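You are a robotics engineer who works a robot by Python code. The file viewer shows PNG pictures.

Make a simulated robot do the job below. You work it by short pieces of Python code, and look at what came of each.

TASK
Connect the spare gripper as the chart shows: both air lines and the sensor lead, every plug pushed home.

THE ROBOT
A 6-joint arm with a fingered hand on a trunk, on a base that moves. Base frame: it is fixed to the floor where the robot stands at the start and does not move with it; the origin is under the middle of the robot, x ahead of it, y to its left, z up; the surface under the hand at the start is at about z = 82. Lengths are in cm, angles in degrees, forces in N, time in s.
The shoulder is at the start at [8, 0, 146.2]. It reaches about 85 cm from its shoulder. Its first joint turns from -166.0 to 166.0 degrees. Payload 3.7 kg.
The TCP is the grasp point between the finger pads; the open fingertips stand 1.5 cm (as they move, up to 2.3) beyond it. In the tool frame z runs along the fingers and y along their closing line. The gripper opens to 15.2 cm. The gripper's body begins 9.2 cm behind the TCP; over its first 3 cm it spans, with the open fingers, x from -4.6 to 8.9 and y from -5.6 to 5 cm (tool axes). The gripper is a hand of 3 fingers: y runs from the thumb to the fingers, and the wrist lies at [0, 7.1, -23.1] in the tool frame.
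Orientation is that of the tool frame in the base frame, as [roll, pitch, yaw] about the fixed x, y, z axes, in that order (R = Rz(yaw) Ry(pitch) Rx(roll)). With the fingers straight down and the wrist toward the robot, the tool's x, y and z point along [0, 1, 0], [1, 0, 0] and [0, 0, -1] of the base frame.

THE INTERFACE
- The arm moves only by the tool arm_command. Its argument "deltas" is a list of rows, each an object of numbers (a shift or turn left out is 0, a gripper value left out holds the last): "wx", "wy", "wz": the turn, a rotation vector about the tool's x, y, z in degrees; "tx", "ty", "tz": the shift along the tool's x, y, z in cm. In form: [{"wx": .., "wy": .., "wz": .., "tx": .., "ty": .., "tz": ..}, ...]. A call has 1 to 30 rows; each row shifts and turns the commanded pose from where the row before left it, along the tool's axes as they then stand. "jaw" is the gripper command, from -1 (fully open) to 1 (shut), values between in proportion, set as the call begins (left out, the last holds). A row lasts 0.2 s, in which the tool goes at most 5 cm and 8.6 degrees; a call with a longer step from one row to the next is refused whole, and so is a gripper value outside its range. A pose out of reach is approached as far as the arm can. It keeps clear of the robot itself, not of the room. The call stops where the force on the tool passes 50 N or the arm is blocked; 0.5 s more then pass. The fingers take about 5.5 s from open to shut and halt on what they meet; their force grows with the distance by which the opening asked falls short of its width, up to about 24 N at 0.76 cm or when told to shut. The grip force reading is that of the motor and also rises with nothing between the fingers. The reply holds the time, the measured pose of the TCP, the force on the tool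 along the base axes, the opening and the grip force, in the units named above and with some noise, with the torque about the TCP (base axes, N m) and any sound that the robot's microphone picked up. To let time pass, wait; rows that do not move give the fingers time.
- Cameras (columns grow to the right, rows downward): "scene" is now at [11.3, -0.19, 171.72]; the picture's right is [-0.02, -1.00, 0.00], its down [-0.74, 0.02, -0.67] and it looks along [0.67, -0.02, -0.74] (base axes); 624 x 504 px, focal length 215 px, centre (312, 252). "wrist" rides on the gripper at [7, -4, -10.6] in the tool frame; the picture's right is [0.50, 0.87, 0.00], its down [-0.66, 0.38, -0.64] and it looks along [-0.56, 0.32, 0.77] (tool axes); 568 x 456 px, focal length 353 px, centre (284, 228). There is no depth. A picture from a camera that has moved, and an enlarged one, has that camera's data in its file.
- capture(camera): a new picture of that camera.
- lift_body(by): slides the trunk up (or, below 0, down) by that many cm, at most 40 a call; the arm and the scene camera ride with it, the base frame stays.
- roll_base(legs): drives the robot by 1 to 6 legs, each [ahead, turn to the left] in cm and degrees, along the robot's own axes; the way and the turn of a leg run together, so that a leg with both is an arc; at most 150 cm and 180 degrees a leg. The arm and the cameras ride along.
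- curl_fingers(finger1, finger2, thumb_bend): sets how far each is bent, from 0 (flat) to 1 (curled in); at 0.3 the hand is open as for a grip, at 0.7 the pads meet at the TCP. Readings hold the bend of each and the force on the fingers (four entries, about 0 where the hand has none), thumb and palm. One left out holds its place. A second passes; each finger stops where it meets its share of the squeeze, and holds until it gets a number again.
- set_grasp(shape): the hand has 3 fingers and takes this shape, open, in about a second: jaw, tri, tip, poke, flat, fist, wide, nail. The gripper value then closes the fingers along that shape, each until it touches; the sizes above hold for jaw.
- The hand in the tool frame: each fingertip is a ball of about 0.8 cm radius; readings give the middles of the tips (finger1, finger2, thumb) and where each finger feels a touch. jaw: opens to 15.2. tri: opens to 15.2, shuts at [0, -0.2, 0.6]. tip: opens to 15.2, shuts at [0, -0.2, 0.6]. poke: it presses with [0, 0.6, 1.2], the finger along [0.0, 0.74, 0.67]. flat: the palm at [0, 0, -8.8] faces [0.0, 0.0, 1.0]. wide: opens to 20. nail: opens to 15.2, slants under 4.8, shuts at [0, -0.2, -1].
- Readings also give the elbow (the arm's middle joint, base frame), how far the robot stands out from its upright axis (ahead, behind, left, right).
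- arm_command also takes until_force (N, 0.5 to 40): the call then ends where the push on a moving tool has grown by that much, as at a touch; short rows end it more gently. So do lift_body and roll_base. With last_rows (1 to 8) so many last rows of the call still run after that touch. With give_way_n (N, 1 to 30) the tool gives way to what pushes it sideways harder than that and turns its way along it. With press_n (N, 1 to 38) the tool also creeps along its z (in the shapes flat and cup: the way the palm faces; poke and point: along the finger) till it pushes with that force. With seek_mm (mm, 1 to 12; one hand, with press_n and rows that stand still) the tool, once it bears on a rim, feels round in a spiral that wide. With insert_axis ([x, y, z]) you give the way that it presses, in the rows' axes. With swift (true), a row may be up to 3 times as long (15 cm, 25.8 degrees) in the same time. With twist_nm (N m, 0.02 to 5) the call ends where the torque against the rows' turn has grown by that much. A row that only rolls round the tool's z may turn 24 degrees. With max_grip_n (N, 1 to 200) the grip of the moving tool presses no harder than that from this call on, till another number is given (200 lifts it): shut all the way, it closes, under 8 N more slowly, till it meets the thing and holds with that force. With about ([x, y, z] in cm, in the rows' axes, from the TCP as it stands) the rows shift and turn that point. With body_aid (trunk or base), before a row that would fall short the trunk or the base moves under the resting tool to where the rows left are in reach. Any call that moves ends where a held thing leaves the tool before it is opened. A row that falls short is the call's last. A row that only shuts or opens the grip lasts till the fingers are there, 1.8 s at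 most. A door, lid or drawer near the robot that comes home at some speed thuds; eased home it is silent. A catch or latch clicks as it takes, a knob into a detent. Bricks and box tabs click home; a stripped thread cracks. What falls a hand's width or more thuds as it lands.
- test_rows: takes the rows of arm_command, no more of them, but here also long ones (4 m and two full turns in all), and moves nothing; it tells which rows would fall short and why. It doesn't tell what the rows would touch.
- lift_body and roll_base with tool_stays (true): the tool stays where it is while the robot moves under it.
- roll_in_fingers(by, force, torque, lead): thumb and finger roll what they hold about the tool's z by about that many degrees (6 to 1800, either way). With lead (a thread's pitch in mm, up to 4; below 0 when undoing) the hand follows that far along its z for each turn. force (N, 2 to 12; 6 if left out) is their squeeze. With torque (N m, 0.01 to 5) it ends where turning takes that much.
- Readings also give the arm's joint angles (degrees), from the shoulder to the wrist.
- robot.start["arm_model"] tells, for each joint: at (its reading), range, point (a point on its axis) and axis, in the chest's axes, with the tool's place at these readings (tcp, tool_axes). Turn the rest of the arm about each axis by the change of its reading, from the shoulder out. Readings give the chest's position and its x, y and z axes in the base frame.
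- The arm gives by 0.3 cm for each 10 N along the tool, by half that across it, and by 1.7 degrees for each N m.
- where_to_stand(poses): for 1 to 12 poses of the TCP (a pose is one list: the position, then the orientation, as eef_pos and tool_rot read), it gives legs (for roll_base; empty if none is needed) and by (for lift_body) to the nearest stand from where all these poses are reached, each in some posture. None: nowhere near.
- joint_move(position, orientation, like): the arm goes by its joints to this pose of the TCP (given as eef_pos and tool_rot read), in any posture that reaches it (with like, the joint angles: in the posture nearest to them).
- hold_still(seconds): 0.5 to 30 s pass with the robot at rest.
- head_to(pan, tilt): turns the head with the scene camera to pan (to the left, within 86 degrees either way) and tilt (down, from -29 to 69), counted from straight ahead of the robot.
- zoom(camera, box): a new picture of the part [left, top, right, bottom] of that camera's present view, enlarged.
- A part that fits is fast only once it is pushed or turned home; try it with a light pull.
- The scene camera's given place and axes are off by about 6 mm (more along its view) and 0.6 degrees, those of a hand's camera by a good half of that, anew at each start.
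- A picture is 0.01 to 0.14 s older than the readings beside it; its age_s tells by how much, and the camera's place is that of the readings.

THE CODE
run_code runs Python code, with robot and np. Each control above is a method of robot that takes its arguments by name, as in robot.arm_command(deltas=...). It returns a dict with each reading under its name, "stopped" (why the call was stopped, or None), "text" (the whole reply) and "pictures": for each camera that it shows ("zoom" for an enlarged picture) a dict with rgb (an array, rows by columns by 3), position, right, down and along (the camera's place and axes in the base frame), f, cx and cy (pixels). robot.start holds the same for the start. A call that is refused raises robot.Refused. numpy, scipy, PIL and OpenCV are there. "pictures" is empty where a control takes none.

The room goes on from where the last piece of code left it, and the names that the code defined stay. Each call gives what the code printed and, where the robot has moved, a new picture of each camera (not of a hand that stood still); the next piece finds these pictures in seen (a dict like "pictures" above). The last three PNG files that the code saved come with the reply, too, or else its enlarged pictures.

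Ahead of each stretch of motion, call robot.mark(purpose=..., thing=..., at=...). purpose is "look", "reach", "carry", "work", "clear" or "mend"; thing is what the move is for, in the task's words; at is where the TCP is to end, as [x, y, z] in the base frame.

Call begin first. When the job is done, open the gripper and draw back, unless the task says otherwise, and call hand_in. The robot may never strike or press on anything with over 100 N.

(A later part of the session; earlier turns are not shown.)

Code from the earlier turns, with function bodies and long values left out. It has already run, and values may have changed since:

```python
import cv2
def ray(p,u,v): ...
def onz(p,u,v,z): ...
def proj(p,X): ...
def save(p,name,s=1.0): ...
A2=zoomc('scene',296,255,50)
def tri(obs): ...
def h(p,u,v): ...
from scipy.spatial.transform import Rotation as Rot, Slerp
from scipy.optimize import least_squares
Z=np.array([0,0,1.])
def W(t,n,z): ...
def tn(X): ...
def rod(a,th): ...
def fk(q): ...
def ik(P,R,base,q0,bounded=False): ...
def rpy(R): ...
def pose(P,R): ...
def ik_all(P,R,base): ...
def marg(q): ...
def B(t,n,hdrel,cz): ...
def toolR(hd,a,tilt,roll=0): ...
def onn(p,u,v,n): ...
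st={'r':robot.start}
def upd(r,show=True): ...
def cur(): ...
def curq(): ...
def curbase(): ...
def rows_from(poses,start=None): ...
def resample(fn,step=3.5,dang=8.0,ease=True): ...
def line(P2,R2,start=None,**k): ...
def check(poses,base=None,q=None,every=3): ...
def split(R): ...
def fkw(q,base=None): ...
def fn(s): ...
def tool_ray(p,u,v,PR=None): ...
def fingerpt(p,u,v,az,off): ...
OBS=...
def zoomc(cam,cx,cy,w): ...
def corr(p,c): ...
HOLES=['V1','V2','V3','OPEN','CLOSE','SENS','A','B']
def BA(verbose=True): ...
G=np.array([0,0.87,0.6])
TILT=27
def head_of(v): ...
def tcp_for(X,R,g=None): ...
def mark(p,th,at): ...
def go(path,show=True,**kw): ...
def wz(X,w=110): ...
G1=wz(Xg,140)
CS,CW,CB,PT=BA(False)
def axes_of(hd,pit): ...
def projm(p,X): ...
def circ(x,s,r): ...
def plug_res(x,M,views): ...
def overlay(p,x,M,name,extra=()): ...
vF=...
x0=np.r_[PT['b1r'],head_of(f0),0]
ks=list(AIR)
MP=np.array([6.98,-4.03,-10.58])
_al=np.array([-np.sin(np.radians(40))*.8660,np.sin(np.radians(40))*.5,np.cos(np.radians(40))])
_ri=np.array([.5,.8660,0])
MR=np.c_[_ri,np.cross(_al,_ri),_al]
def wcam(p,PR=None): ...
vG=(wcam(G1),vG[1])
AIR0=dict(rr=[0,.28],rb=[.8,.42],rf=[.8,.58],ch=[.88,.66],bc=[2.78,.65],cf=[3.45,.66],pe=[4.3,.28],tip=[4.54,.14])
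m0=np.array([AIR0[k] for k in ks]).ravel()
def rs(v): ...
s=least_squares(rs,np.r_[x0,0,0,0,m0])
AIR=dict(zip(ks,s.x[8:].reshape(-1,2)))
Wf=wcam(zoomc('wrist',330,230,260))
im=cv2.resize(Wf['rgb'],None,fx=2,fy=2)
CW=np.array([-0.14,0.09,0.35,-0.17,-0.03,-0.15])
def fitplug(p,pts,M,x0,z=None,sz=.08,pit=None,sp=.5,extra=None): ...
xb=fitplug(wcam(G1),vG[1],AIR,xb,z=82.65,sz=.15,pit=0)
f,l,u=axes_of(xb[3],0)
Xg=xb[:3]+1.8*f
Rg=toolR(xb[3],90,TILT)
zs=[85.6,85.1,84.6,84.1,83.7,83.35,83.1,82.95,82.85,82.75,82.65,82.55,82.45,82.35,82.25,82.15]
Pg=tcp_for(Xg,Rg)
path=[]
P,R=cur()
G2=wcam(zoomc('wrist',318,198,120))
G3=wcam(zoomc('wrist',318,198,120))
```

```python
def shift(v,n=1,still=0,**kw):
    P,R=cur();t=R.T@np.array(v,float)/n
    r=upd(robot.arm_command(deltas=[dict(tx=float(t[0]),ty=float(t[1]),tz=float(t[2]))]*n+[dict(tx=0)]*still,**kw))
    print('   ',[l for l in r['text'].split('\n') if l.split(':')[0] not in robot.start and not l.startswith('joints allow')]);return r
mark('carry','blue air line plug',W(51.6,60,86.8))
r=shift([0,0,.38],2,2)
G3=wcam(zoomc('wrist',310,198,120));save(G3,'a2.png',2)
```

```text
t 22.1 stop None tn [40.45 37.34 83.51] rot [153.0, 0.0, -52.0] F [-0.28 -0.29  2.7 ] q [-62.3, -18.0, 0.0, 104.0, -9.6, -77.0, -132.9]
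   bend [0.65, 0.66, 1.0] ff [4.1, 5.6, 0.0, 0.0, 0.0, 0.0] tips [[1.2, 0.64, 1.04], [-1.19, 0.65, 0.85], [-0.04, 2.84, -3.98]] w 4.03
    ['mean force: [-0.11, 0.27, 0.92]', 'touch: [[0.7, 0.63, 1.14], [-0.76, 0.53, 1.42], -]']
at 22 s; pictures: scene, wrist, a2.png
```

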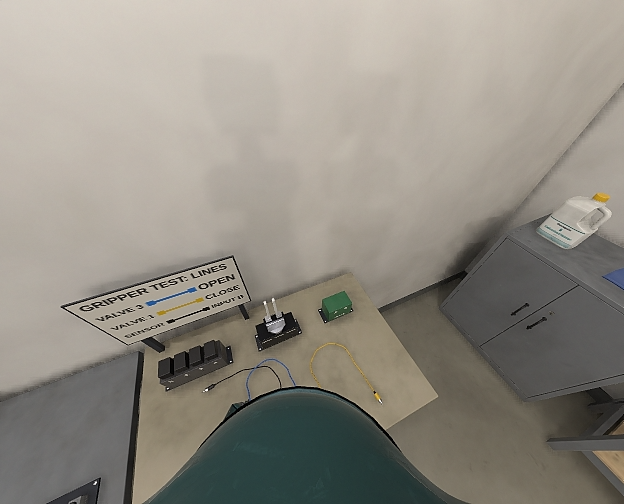

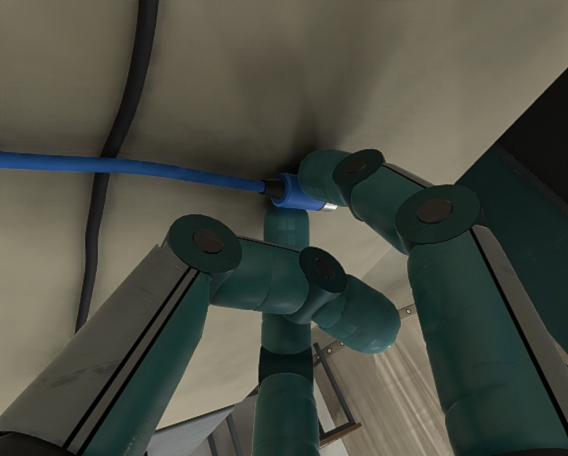

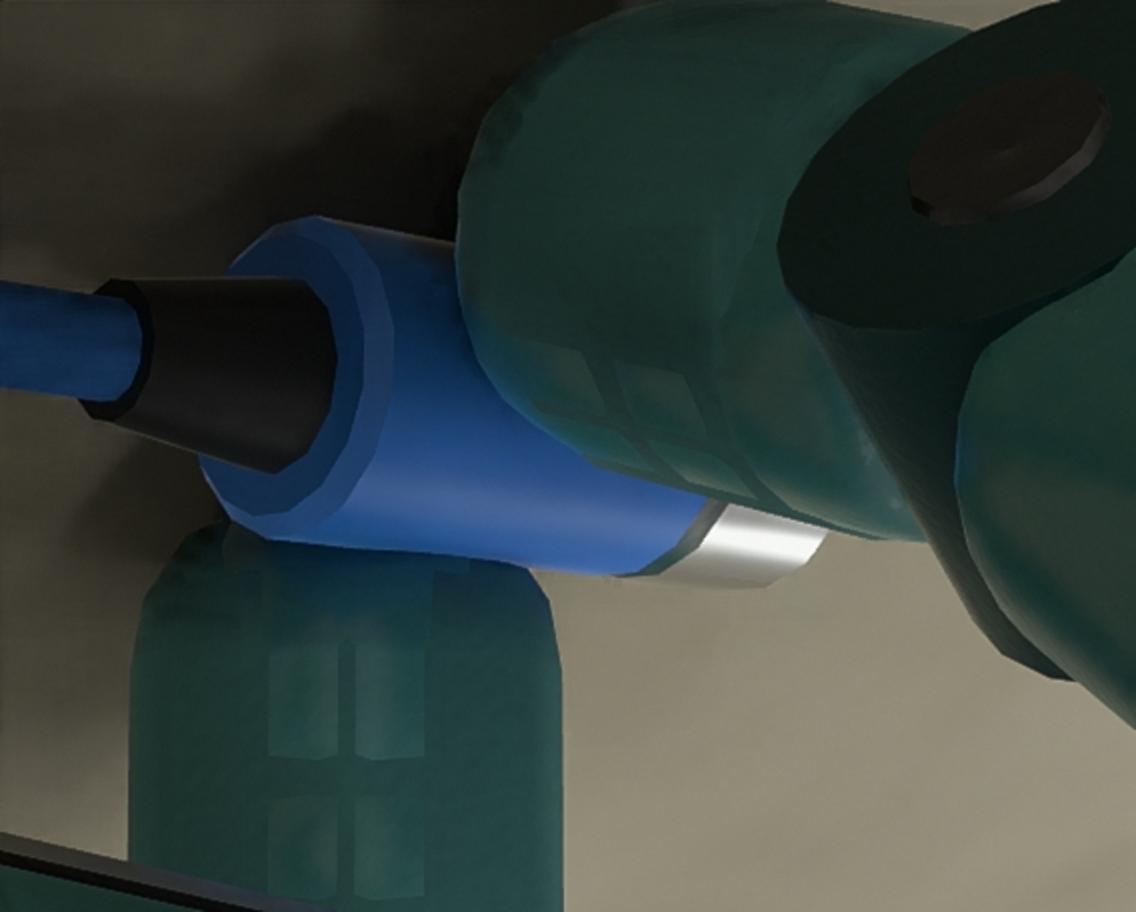

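```python
def curl(**k):
    r=upd(robot.curl_fingers(**k));print('   ',r.get('touch'),r['gripper_force']);return r
r=curl(finger1=0.9,finger2=0.9)
G3=wcam(zoomc('wrist',310,198,120));save(G3,'a2.png',2)
```

```text
t 23.0 stop None tn [40.47 37.3  83.49] rot [153.0, -0.1, -52.0] F [ 0.08 -0.49 -0.6 ] q [-62.4, -18.0, 0.0, 103.9, -9.6, -77.0, -132.8]
   bend [0.66, 0.66, 1.0] ff [6.4, 5.9, 0.0, 0.0, 0.0, 0.0] tips [[1.21, 0.7, 0.83], [-1.09, 0.68, 0.92], [-0.03, 2.97, -4.02]] w 4.0
    [[0.67, 0.62, 1.09], [-0.58, 0.53, 1.13], None] 6.1
at 23 s; pictures: scene, wrist, a2.png
```

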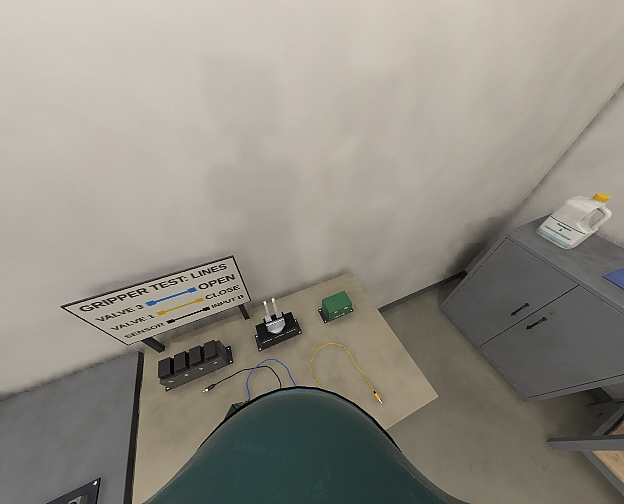

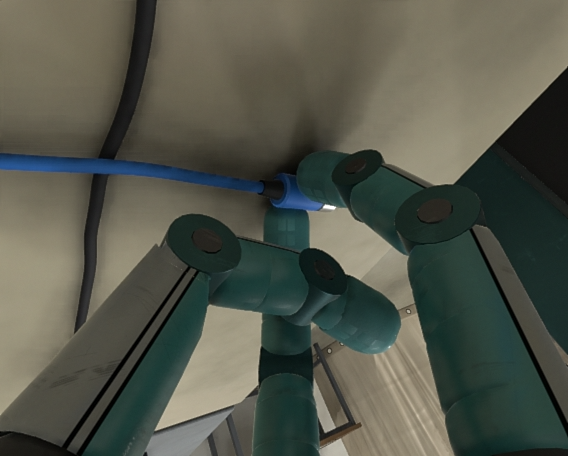

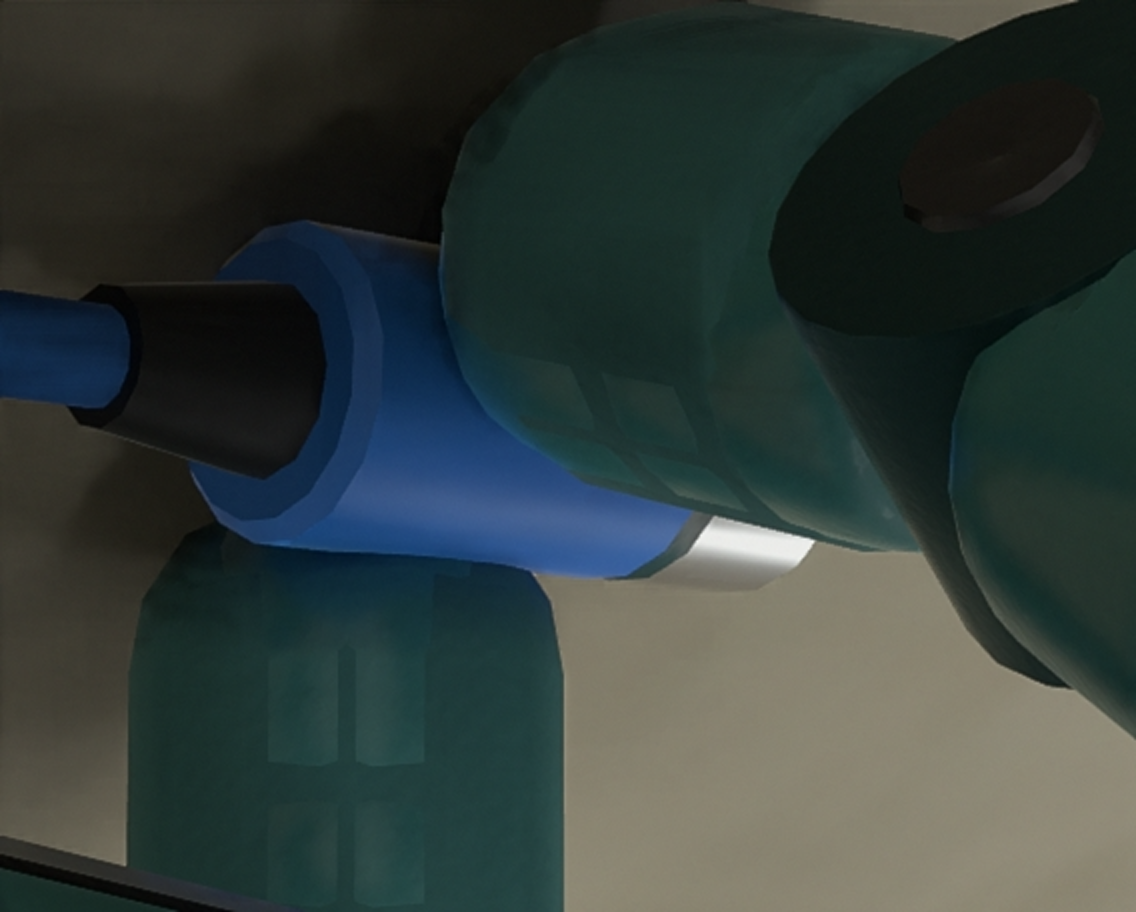

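```python
from scipy.interpolate import PchipInterpolator
G=np.array([0,0.68,0.9]);HD=43.7
def wpose(w):
    # w = t,n,z of pinch point, heading, tilt, roll, lean (hand top toward the shoulder)
    X=W(*w[:3]);b=curbase();sh=np.array([b[0]+8*np.cos(np.radians(b[2])),b[1]+8*np.sin(np.radians(b[2])),X[2]])
    d=(X-sh)/np.linalg.norm(X-sh);R=rod(np.cross(d,Z),np.radians(w[6]))@toolR(w[3],90,w[4],w[5]);return tcp_for(X,R),R
def curw(near=None):
    P,R=cur()
    y=R[:,1];hd=head_of(y)
    s=least_squares(lambda v:Rot.from_matrix(toolR(v[0],90,v[1],v[2]).T@R).as_rotvec(),[hd,TILT,0]).x
    if near is not None: s[0]+=360*np.round((near-s[0])/360)
    return np.r_[tn(P+R@G),s,0]
def spline(wps,**k):
    wps=[np.array(list(w)+[TILT,0,0][len(w)-4:],float) for w in wps];wps=np.array([curw(wps[0][3])]+wps)
    d=np.r_[0,np.cumsum(np.maximum(np.linalg.norm(np.diff(wps[:,:3],axis=0),axis=1),np.abs(np.diff(wps[:,3]))/6)+1e-3)]
    S=PchipInterpolator(d/d[-1],wps);return resample(lambda s:wpose(S(s)),**k)
w0=curw();print(w0)
path=spline([(w0[0]+.2,w0[1],85.5,w0[3]),(43,36,89.5,-150),(52,38,93,-180,TILT,0,5),(59,43,93,-225,TILT,0,14),(57,52,90,-285,TILT,0,10),(51.6,57.3,86.8,HD-360)],step=2.2,dang=8.2)
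print(len(path));q=check(path,every=2)
```

```text
[  40.38   36.29   83.   -142.     27.      0.1     0.  ]
27
0 [40.52 37.3  84.56] [ -62.  -18.  106.   -9.  -79. -134.] 0.0
2 [41.86 37.12 88.55] [ -58.  -21.  117.   -9.  -87. -135.] 0.0
4 [45.15 37.12 91.23] [ -47.  -25.  125.   -9.  -90. -137.] 0.0
6 [49.05 37.8  92.89] [ -28.  -28.  130.   -7.  -90. -144.] 0.0
8 [53.05 38.79 93.55] [  -8.  -29.  132.   -5.  -87. -149.] 0.0
10 [56.58 40.07 93.6 ] [   7.  -28.  132.   -4.  -84. -149.] 0.0
12 [59.18 41.6  93.61] [  16.  -28.  131.   -4.  -81. -142.] 0.0
14 [59.96 43.3  93.53] [  18.  -27.  130.   -6.  -82. -127.] 0.0
16 [59.67 45.26 92.99] [  15.  -25.  128.   -8.  -85. -109.] 0.0
18 [59.06 47.42 92.09] [ 10. -24. 125.  -9. -89. -88.] 0.0
20 [58.17 49.72 91.  ] [  3. -22. 121.  -9. -93. -65.] 0.0
22 [56.8  52.14 89.81] [ -6. -19. 116.  -7. -98. -41.] 0.0
24 [54.12 54.62 88.41] [ -18.  -14.  110.   -3. -105.  -15.] 0.0
26 [51.6  56.29 87.29] [ -25.   -8.  103.    1. -109.    3.] 0.0
min margin 6.462386781025032
at 23 s; pictures: none, as the robot has not moved
```

```python
r=go(path)
H1=wcam(zoomc('wrist',330,198,150));save(H1,'a1.png',2)
Sx=zoomc('scene',285,355,140);save(Sx,'a2.png',2)
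```

```text
NOT RUN would fall short: row 6, 7, 8, 9, 10, 11, 12, 13, 14 (row 6: the arm would meet the robot's body; short by 1.7 cm and 4.0 degrees; another posture of the arm reaches the last pose; with body_aid the robot looks for a place from which the rows are in reach)
fingertips at the last pose, as now bent (base frame): [[76.1, 2.9, 86.9], [77.7, 1.2, 86.9], [76.8, 1.9, 92.3]]
at 23 s; pictures: scene, wrist, a1.png, a2.png
```

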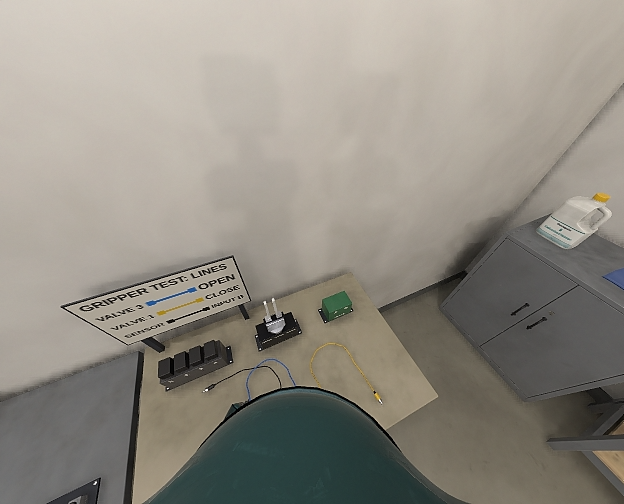

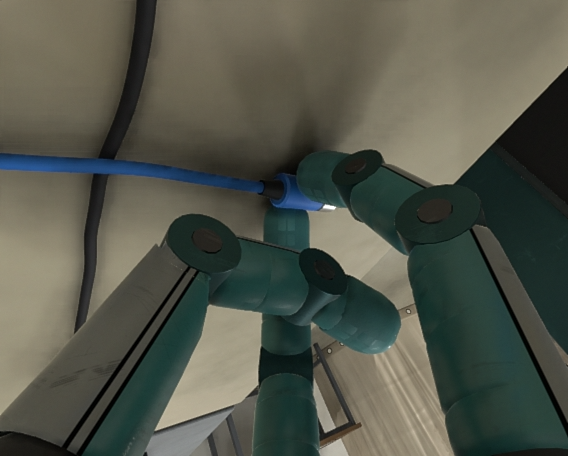

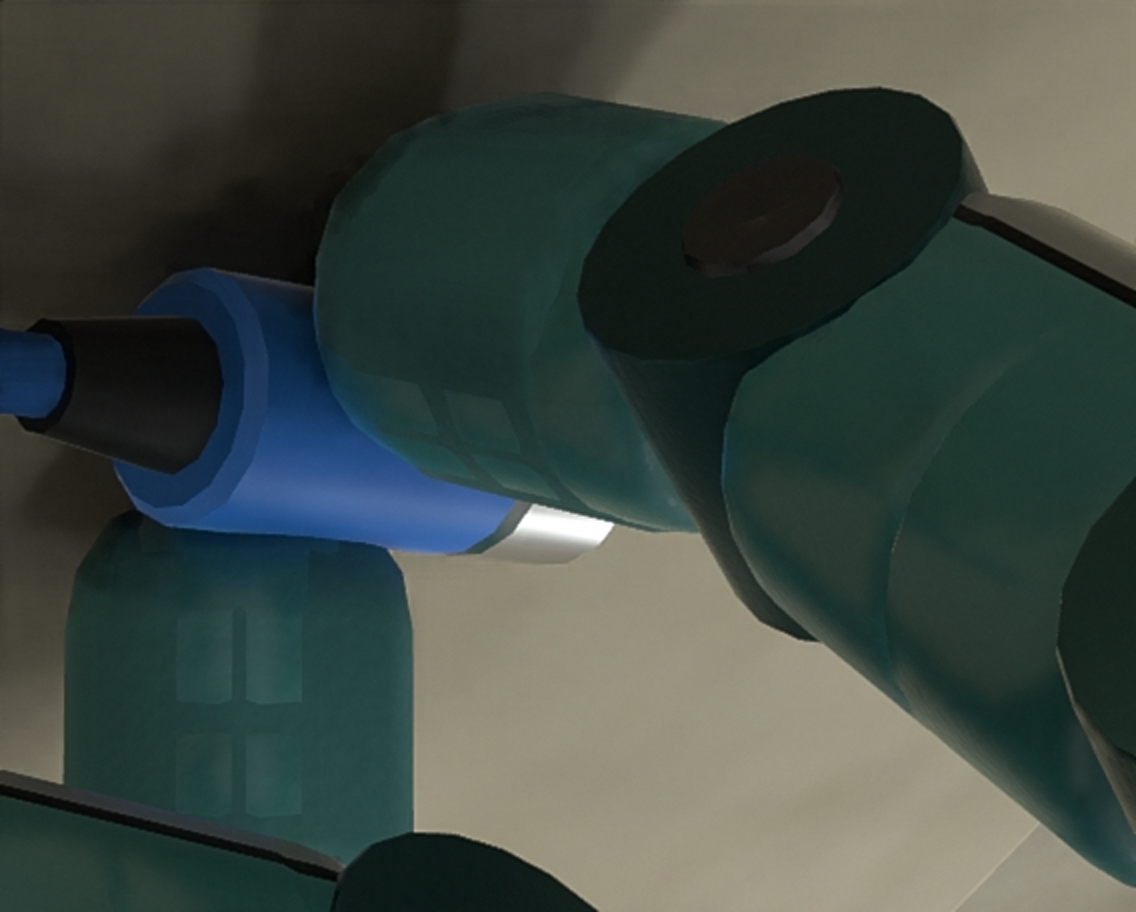

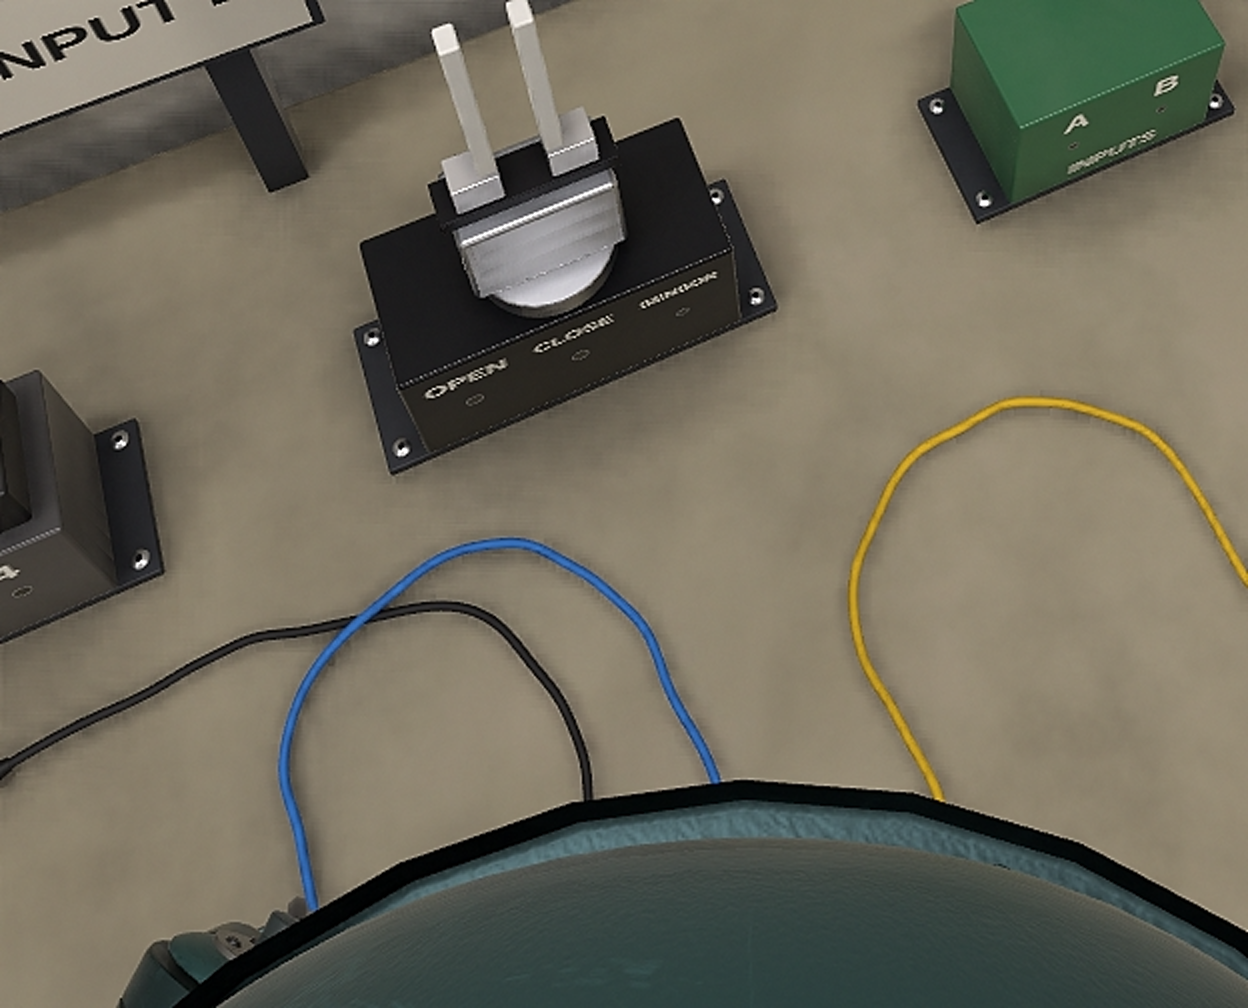

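```python
path=spline([(w0[0]+.2,w0[1],85.5,w0[3]),(43,37,89.5,-150,TILT,0,-3),(52,40,93,-180,TILT,0,-4),(60,44,93,-225,TILT,0,6),(57,52,90,-285,TILT,0,9),(51.6,57.3,86.8,HD-360)],step=2.2,dang=8.2)
print(len(path));q=check(path,every=4)
r=go(path)
if r:
    H1=wcam(zoomc('wrist',330,198,150));save(H1,'a1.png',2)
    Sx=zoomc('scene',285,355,140);save(Sx,'a2.png',2)
```

```text
27
0 [40.52 37.3  84.56] [ -62.  -18.  106.   -9.  -79. -134.] 0.0
4 [45.08 38.52 91.18] [ -46.  -20.  121.  -10.  -95. -139.] 0.0
8 [52.95 40.85 93.44] [ -13.  -18.  125.   -8. -100. -147.] 0.0
12 [60.   42.97 93.53] [  12.  -18.  126.   -8.  -94. -140.] 0.0
16 [60.54 45.84 93.03] [  13.  -19.  125.  -10.  -94. -110.] 0.0
20 [58.42 49.76 91.07] [  3. -20. 120. -10. -97. -67.] 0.0
24 [54.04 54.51 88.43] [ -18.  -14.  110.   -3. -104.  -15.] 0.0
26 [51.6  56.29 87.29] [ -25.   -8.  103.    1. -109.    3.] 0.0
min margin 6.462386781024989
t 28.9 stop None tn [51.59 56.2  87.42] rot [152.9, 0.2, 133.6] F [-0.36  0.2  -0.2 ] q [-24.8, -8.6, 0.0, 104.4, 0.4, -108.8, 2.6]
   bend [0.66, 0.66, 1.0] ff [6.1, 5.6, 0.0, 0.1, 0.0, 0.0] tips [[1.21, 0.7, 0.83], [-1.09, 0.68, 0.92], [-0.03, 2.97, -4.02]] w 4.01
    ['touch: [[0.59, 0.6, 1.09], [-0.55, 0.45, 1.09], -]']
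at 29 s; pictures: scene, wrist, a1.png, a2.png
```

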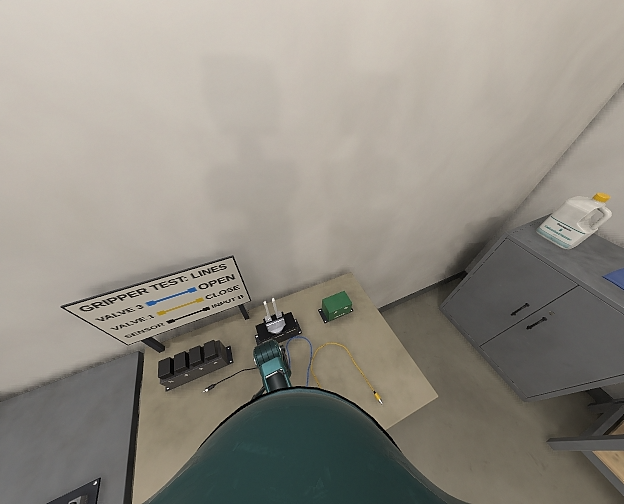

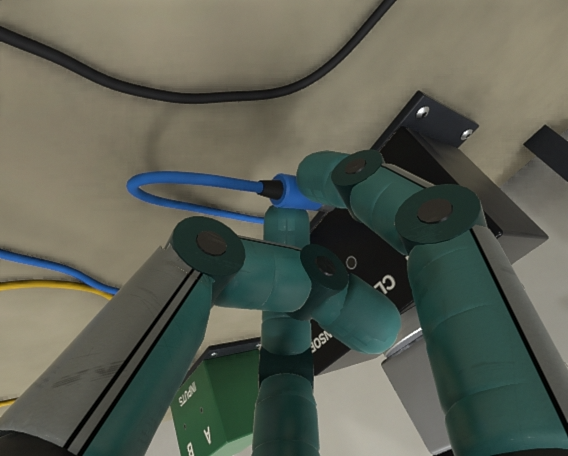

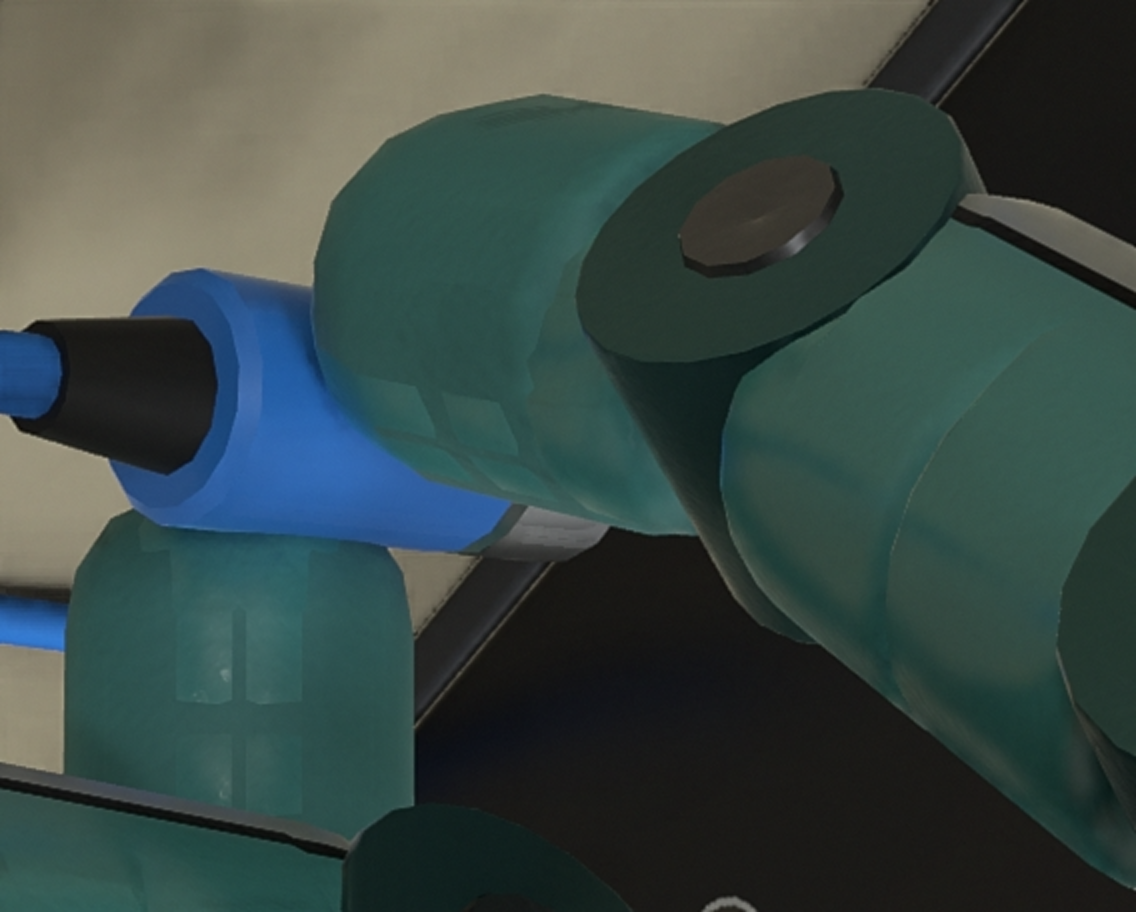

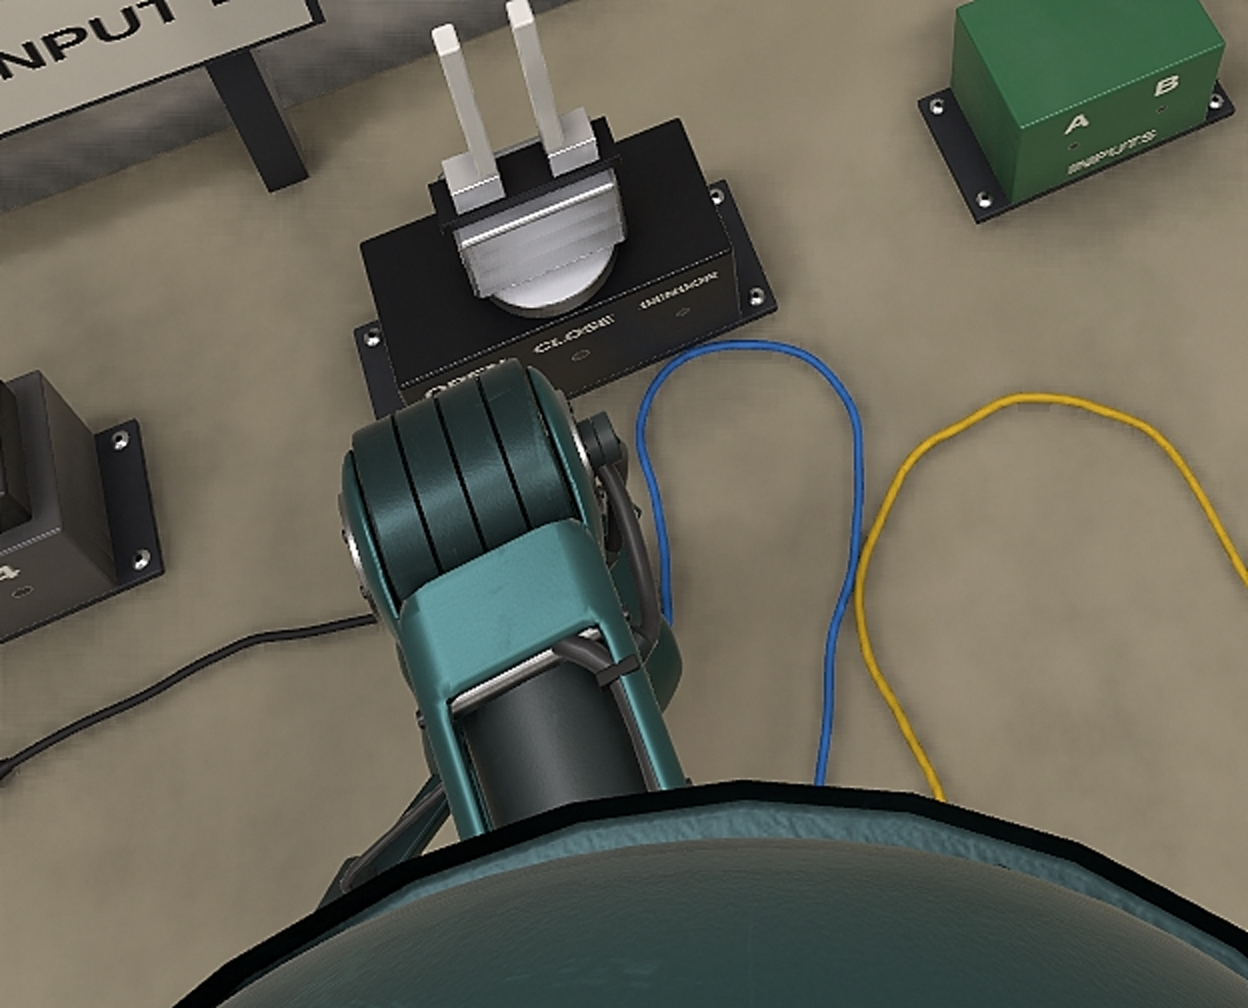

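```python
H2=zoomc('wrist',338,250,96);H3=zoomc('wrist',440,122,110);H4=zoomc('wrist',295,200,96);H5=zoomc('wrist',205,405,96)
save(H2,'a1.png',2);save(H3,'a2.png',2);save(H4,'a3.png',2)
```

```text
at 29 s; pictures: a1.png, a2.png, a3.png
```

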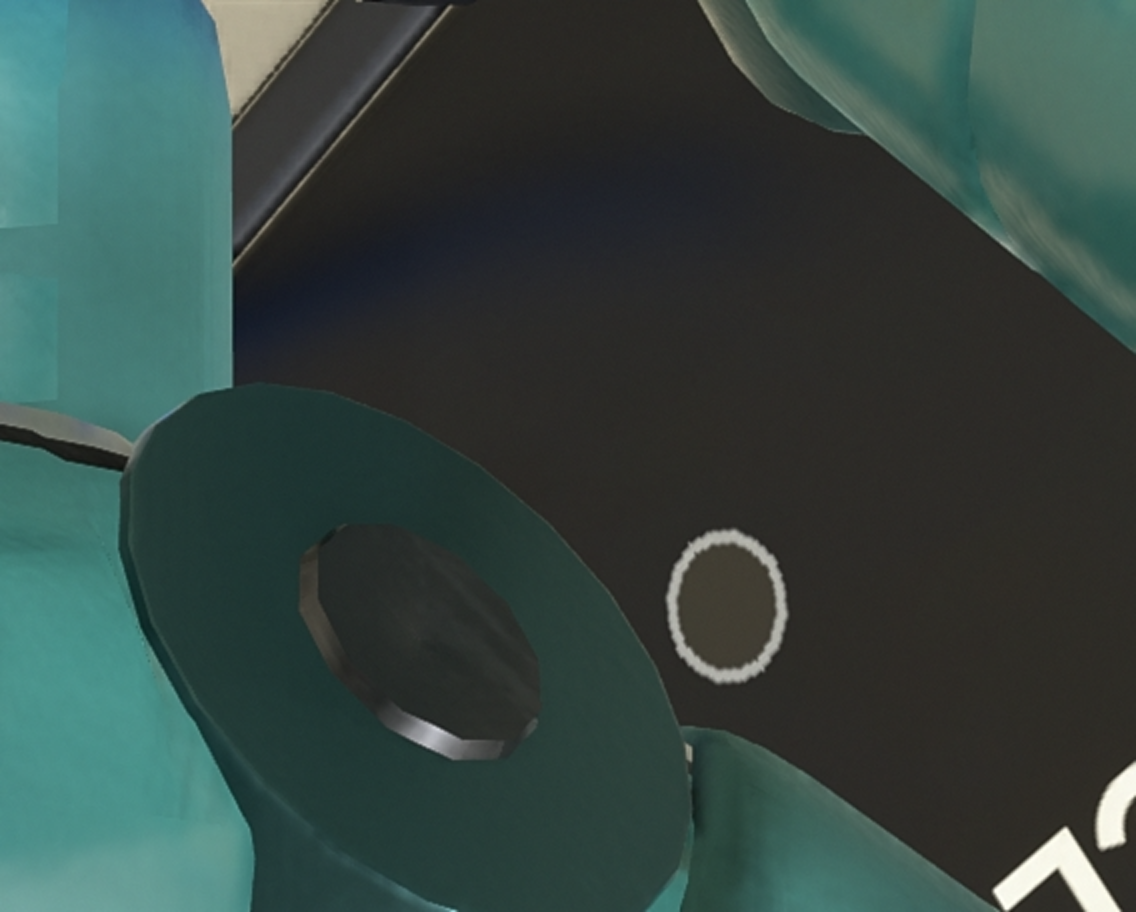

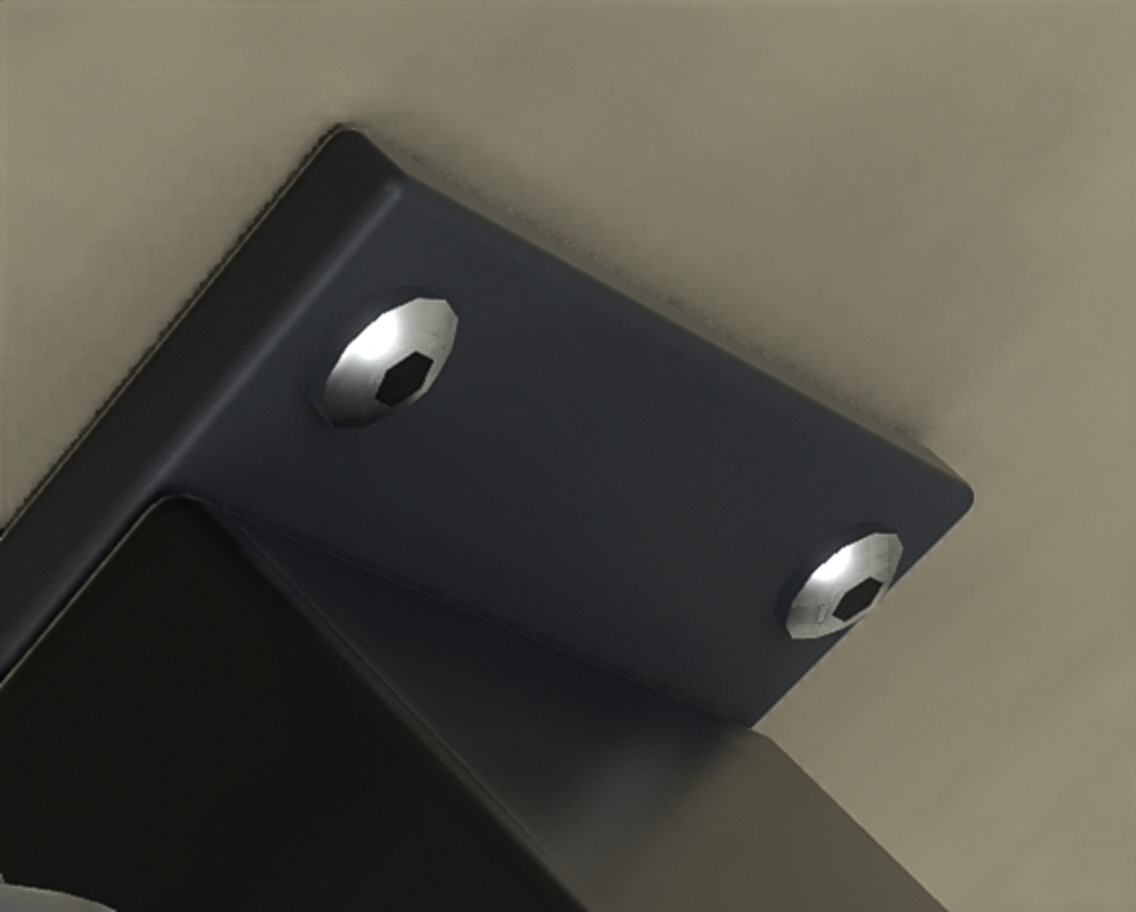

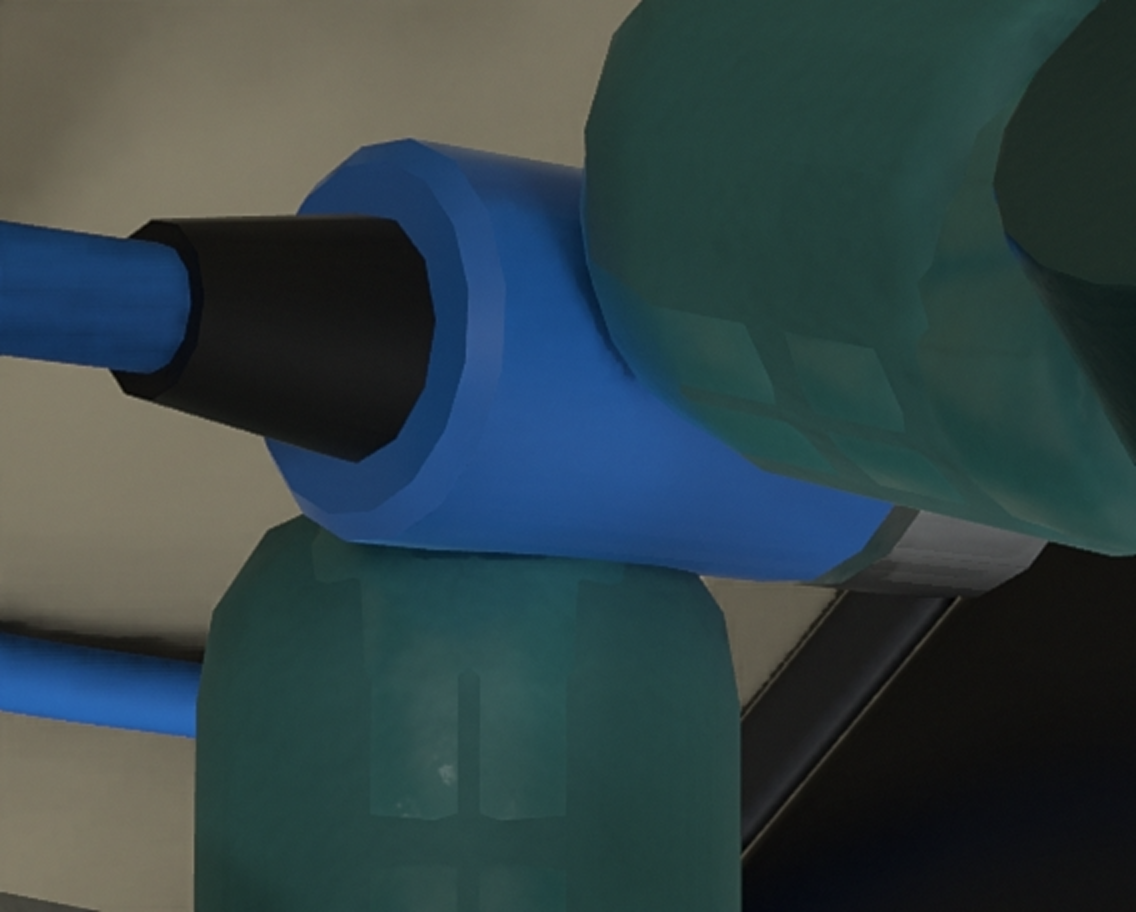

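```python
overlay(wcam(H5),None,None,'a4.png',[PT['A'],PT['B']]);print(proj(wcam(H2),PT['CLOSE'])*2,proj(wcam(H3),PT['gs1'])*2)
```

```text
[695.2  622.78] [818.17 618.72]
at 29 s; pictures: a4.png
```

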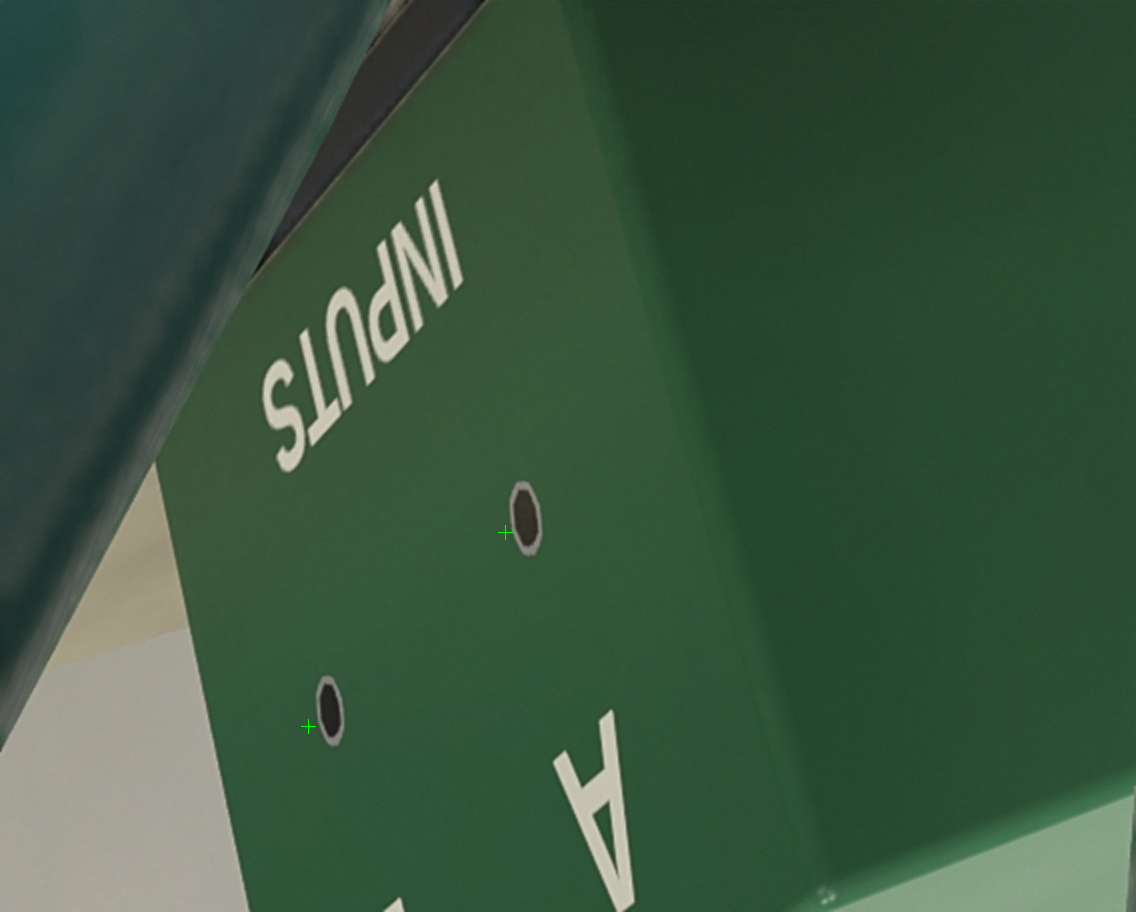

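```python
OBS['b1r'][-1]=('w2',)+OBS['b1r'][-1][1:];OBS['b1t'][-1]=('w2',)+h(G1,958,565)
OBS['CLOSE']+=[('w3',)+h(H2,727,606),('s2',)+h(Sx,581,355)];OBS['A']+=[('w3',)+h(H5,526,518),('s2',)+h(Sx,1074,146)];OBS['B']+=[('w3',)+h(H5,330,710.5),('s2',)+h(Sx,1162,109)]
OBS['gs1']+=[('w3',)+h(H3,858,599),('s2',)+h(Sx,373,337)];OBS['gs2']+=[('s2',)+h(Sx,757,294)];OBS['SENS']+=[('s2',)+h(Sx,683,312)]
OBS['gs0']=[('s0',)+h(A2,400,899),('s2',)+h(Sx,402,446),('w3',)+h(H3,404,379)]
FO=[(Wf,(690,167),(2.41,1.4,.6)),(Wf,(380,553),(-2.41,1.4,.6))]
def BA(verbose=True):
    keys=list(OBS);X0=np.array([tri([x[1:] for x in OBS[k]])[0] for k in keys]);tags=sorted({o[0] for k in keys for o in OBS[k]});nt=len(tags)
    def res(v,lab=None):
        cs,cw=v[:6],v[6:12];E=v[12:12+6*nt].reshape(-1,6);X=v[12+6*nt:].reshape(-1,3);out=[];cache={}
        for k,Y in zip(keys,X):
            for tag,p,u,w in OBS[k]:
                if id(p) not in cache: cache[id(p)]=corr(p,(cs if tag[0]=='s' else cw)+E[tags.index(tag)])
                q=cache[id(p)];e=(proj(q,Y)-[u,w])/q['f']*((Y-q['position'])@q['along'])
                out+=list(e/(0.15 if k in('x1','b1t','vc','gc') else 0.012 if tag[0]=='w' and k[0] not in 'kb' else 0.03))
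                if lab is not None: lab.append((k,tag,e.round(2).tolist()))
        zs=np.array([X[keys.index(k)][2] for k in HOLES]);out+=list((zs-zs.mean())/0.01)
        zs=np.array([X[i][2] for i,k in enumerate(keys) if k[0] in 'kby' and len(k)==3]);out+=list((zs-zs.mean())/0.05)
        for p,uv,Xt in FO:
            q=dict(p);q['position']=MP;q['right'],q['down'],q['along']=MR.T;q=corr(q,cw);out+=list((proj(q,Xt)-np.array(uv)/2)/q['f']*13/.07)
        out+=list(cs/[.4,.4,.7,.4,.4,.4])+list(cw/[.25,.25,.4,.25,.25,.25])+list((E/[.08,.08,.08,.1,.1,.1]).ravel())
        return np.array(out)
    s=least_squares(res,np.r_[np.zeros(12+6*nt),X0.ravel()]);v=s.x
    sd=np.sqrt(np.diag(np.linalg.inv(s.jac.T@s.jac)))
    print('scene',v[:6],'wrist',v[6:12],'+-',sd[6:12],'cost',s.cost)
    PT=dict(zip(keys,v[12+6*nt:].reshape(-1,3)));lab=[];res(v,lab);E=dict(zip(tags,v[12:12+6*nt].reshape(-1,6)))
    if verbose:
        print(E)
        for k in keys: print(k,tn(PT[k]),[(l[1],l[2]) for l in lab if l[0]==k and max(map(abs,l[2]))>.02])
    return v[:6],v[6:12],E,PT
CS,CW,EV,PT=BA()
pH=corr(H4,CW+EV['w3'])
ptsH=dict(rr=[(160,220),(193,245),(204,295),(182,372),(145,398),(125,393)],rb=[(398,222),(427,265),(435,320),(420,390),(396,438),(358,461)],rf=[(400,165),(450,215),(468,300),(455,400),(410,482),(345,512)],
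 ch=[(412,139),(488,205),(505,295),(490,410),(440,505),(360,542),(300,508),(362,148)],side=[(480,152),(570,167),(720,576),(780,579)],bc=[(890,512),(860,552),(825,575)],cf=[(1044,548),(1025,570),(990,590)])
xp=fitplug(pH,ptsH,AIR,np.r_[W(51.6,55.6,86.5),HD,0]);overlay(pH,xp,AIR,'a1.png')
f,l,u=axes_of(*xp[3:]);print('tip',tn(xp[:3]+4.52*f),'hole',tn(PT['OPEN']))
```

```text
scene [ 0.32 -0.21  0.21  0.32  0.24  0.08] wrist [-0.12  0.09  0.37 -0.2  -0.11 -0.16] +- [0.06 0.06 0.08 0.12 0.14 0.12] cost 15.257795909264177
{'s0': array([-0.01,  0.  ,  0.05,  0.08, -0.01,  0.02]), 's1': array([ 0.01, -0.01, -0.02, -0.03,  0.02, -0.02]), 's2': array([ 0.01, -0.  , -0.03, -0.02, -0.  ,  0.  ]), 'w0': array([-0.01, -0.03, -0.  ,  0.02, -0.02, -0.02]), 'w1': array([ 0.05,  0.06,  0.03, -0.05,  0.05, -0.02]), 'w2': array([-0.05, -0.08, -0.02,  0.03, -0.02, -0.  ]), 'w3': array([ 0.03,  0.01, -0.03, -0.02, -0.01,  0.  ])}
V1 [18.24 64.59 86.7 ] []
V2 [23.02 64.61 86.7 ] []
V3 [27.81 64.6  86.7 ] []
OPEN [51.53 64.58 86.7 ] []
CLOSE [56.32 64.6  86.7 ] []
SENS [61.09 64.61 86.7 ] []
A [80.84 64.63 86.7 ] []
B [85.63 64.63 86.7 ] []
k1t [25.47 59.07 82.76] []
k2t [24.23 43.34 82.79] []
b1t [40.   33.44 82.78] [('w0', [-0.04, 0.07]), ('w2', [-0.04, 0.02])]
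y2t [81.38 30.76 82.79] []
y2r [80.99 35.22 82.78] []
k1r [30.4  59.85 82.79] []
k2r [29.17 43.28 82.77] []
b1r [40.52 37.91 82.84] []
x1 [44.31 59.28 82.69] []
vc [37.21 64.83 82.6 ] [('s0', [-0.04, -0.05]), ('w0', [-0.05, -0.01])]
gc [47.25 64.82 82.56] []
gs1 [47.82 70.76 83.1 ] [('s0', [0.03, -0.0]), ('s2', [-0.03, -0.03])]
gs2 [64.8  65.42 83.12] [('s0', [-0.03, -0.02]), ('s2', [0.0, 0.04])]
is1 [76.76 70.87 82.99] []
is2 [76.79 65.53 82.92] []
gs0 [47.84 65.44 83.05] []
plug rear [51.67 55.15 86.6 ] hd,pitch [44.87  0.69] sd [0.05 0.01 0.04 0.36 0.32] cost 4.9
tip [51.56 59.67 86.65] hole [51.53 64.58 86.7 ]
at 29 s; pictures: a1.png
```

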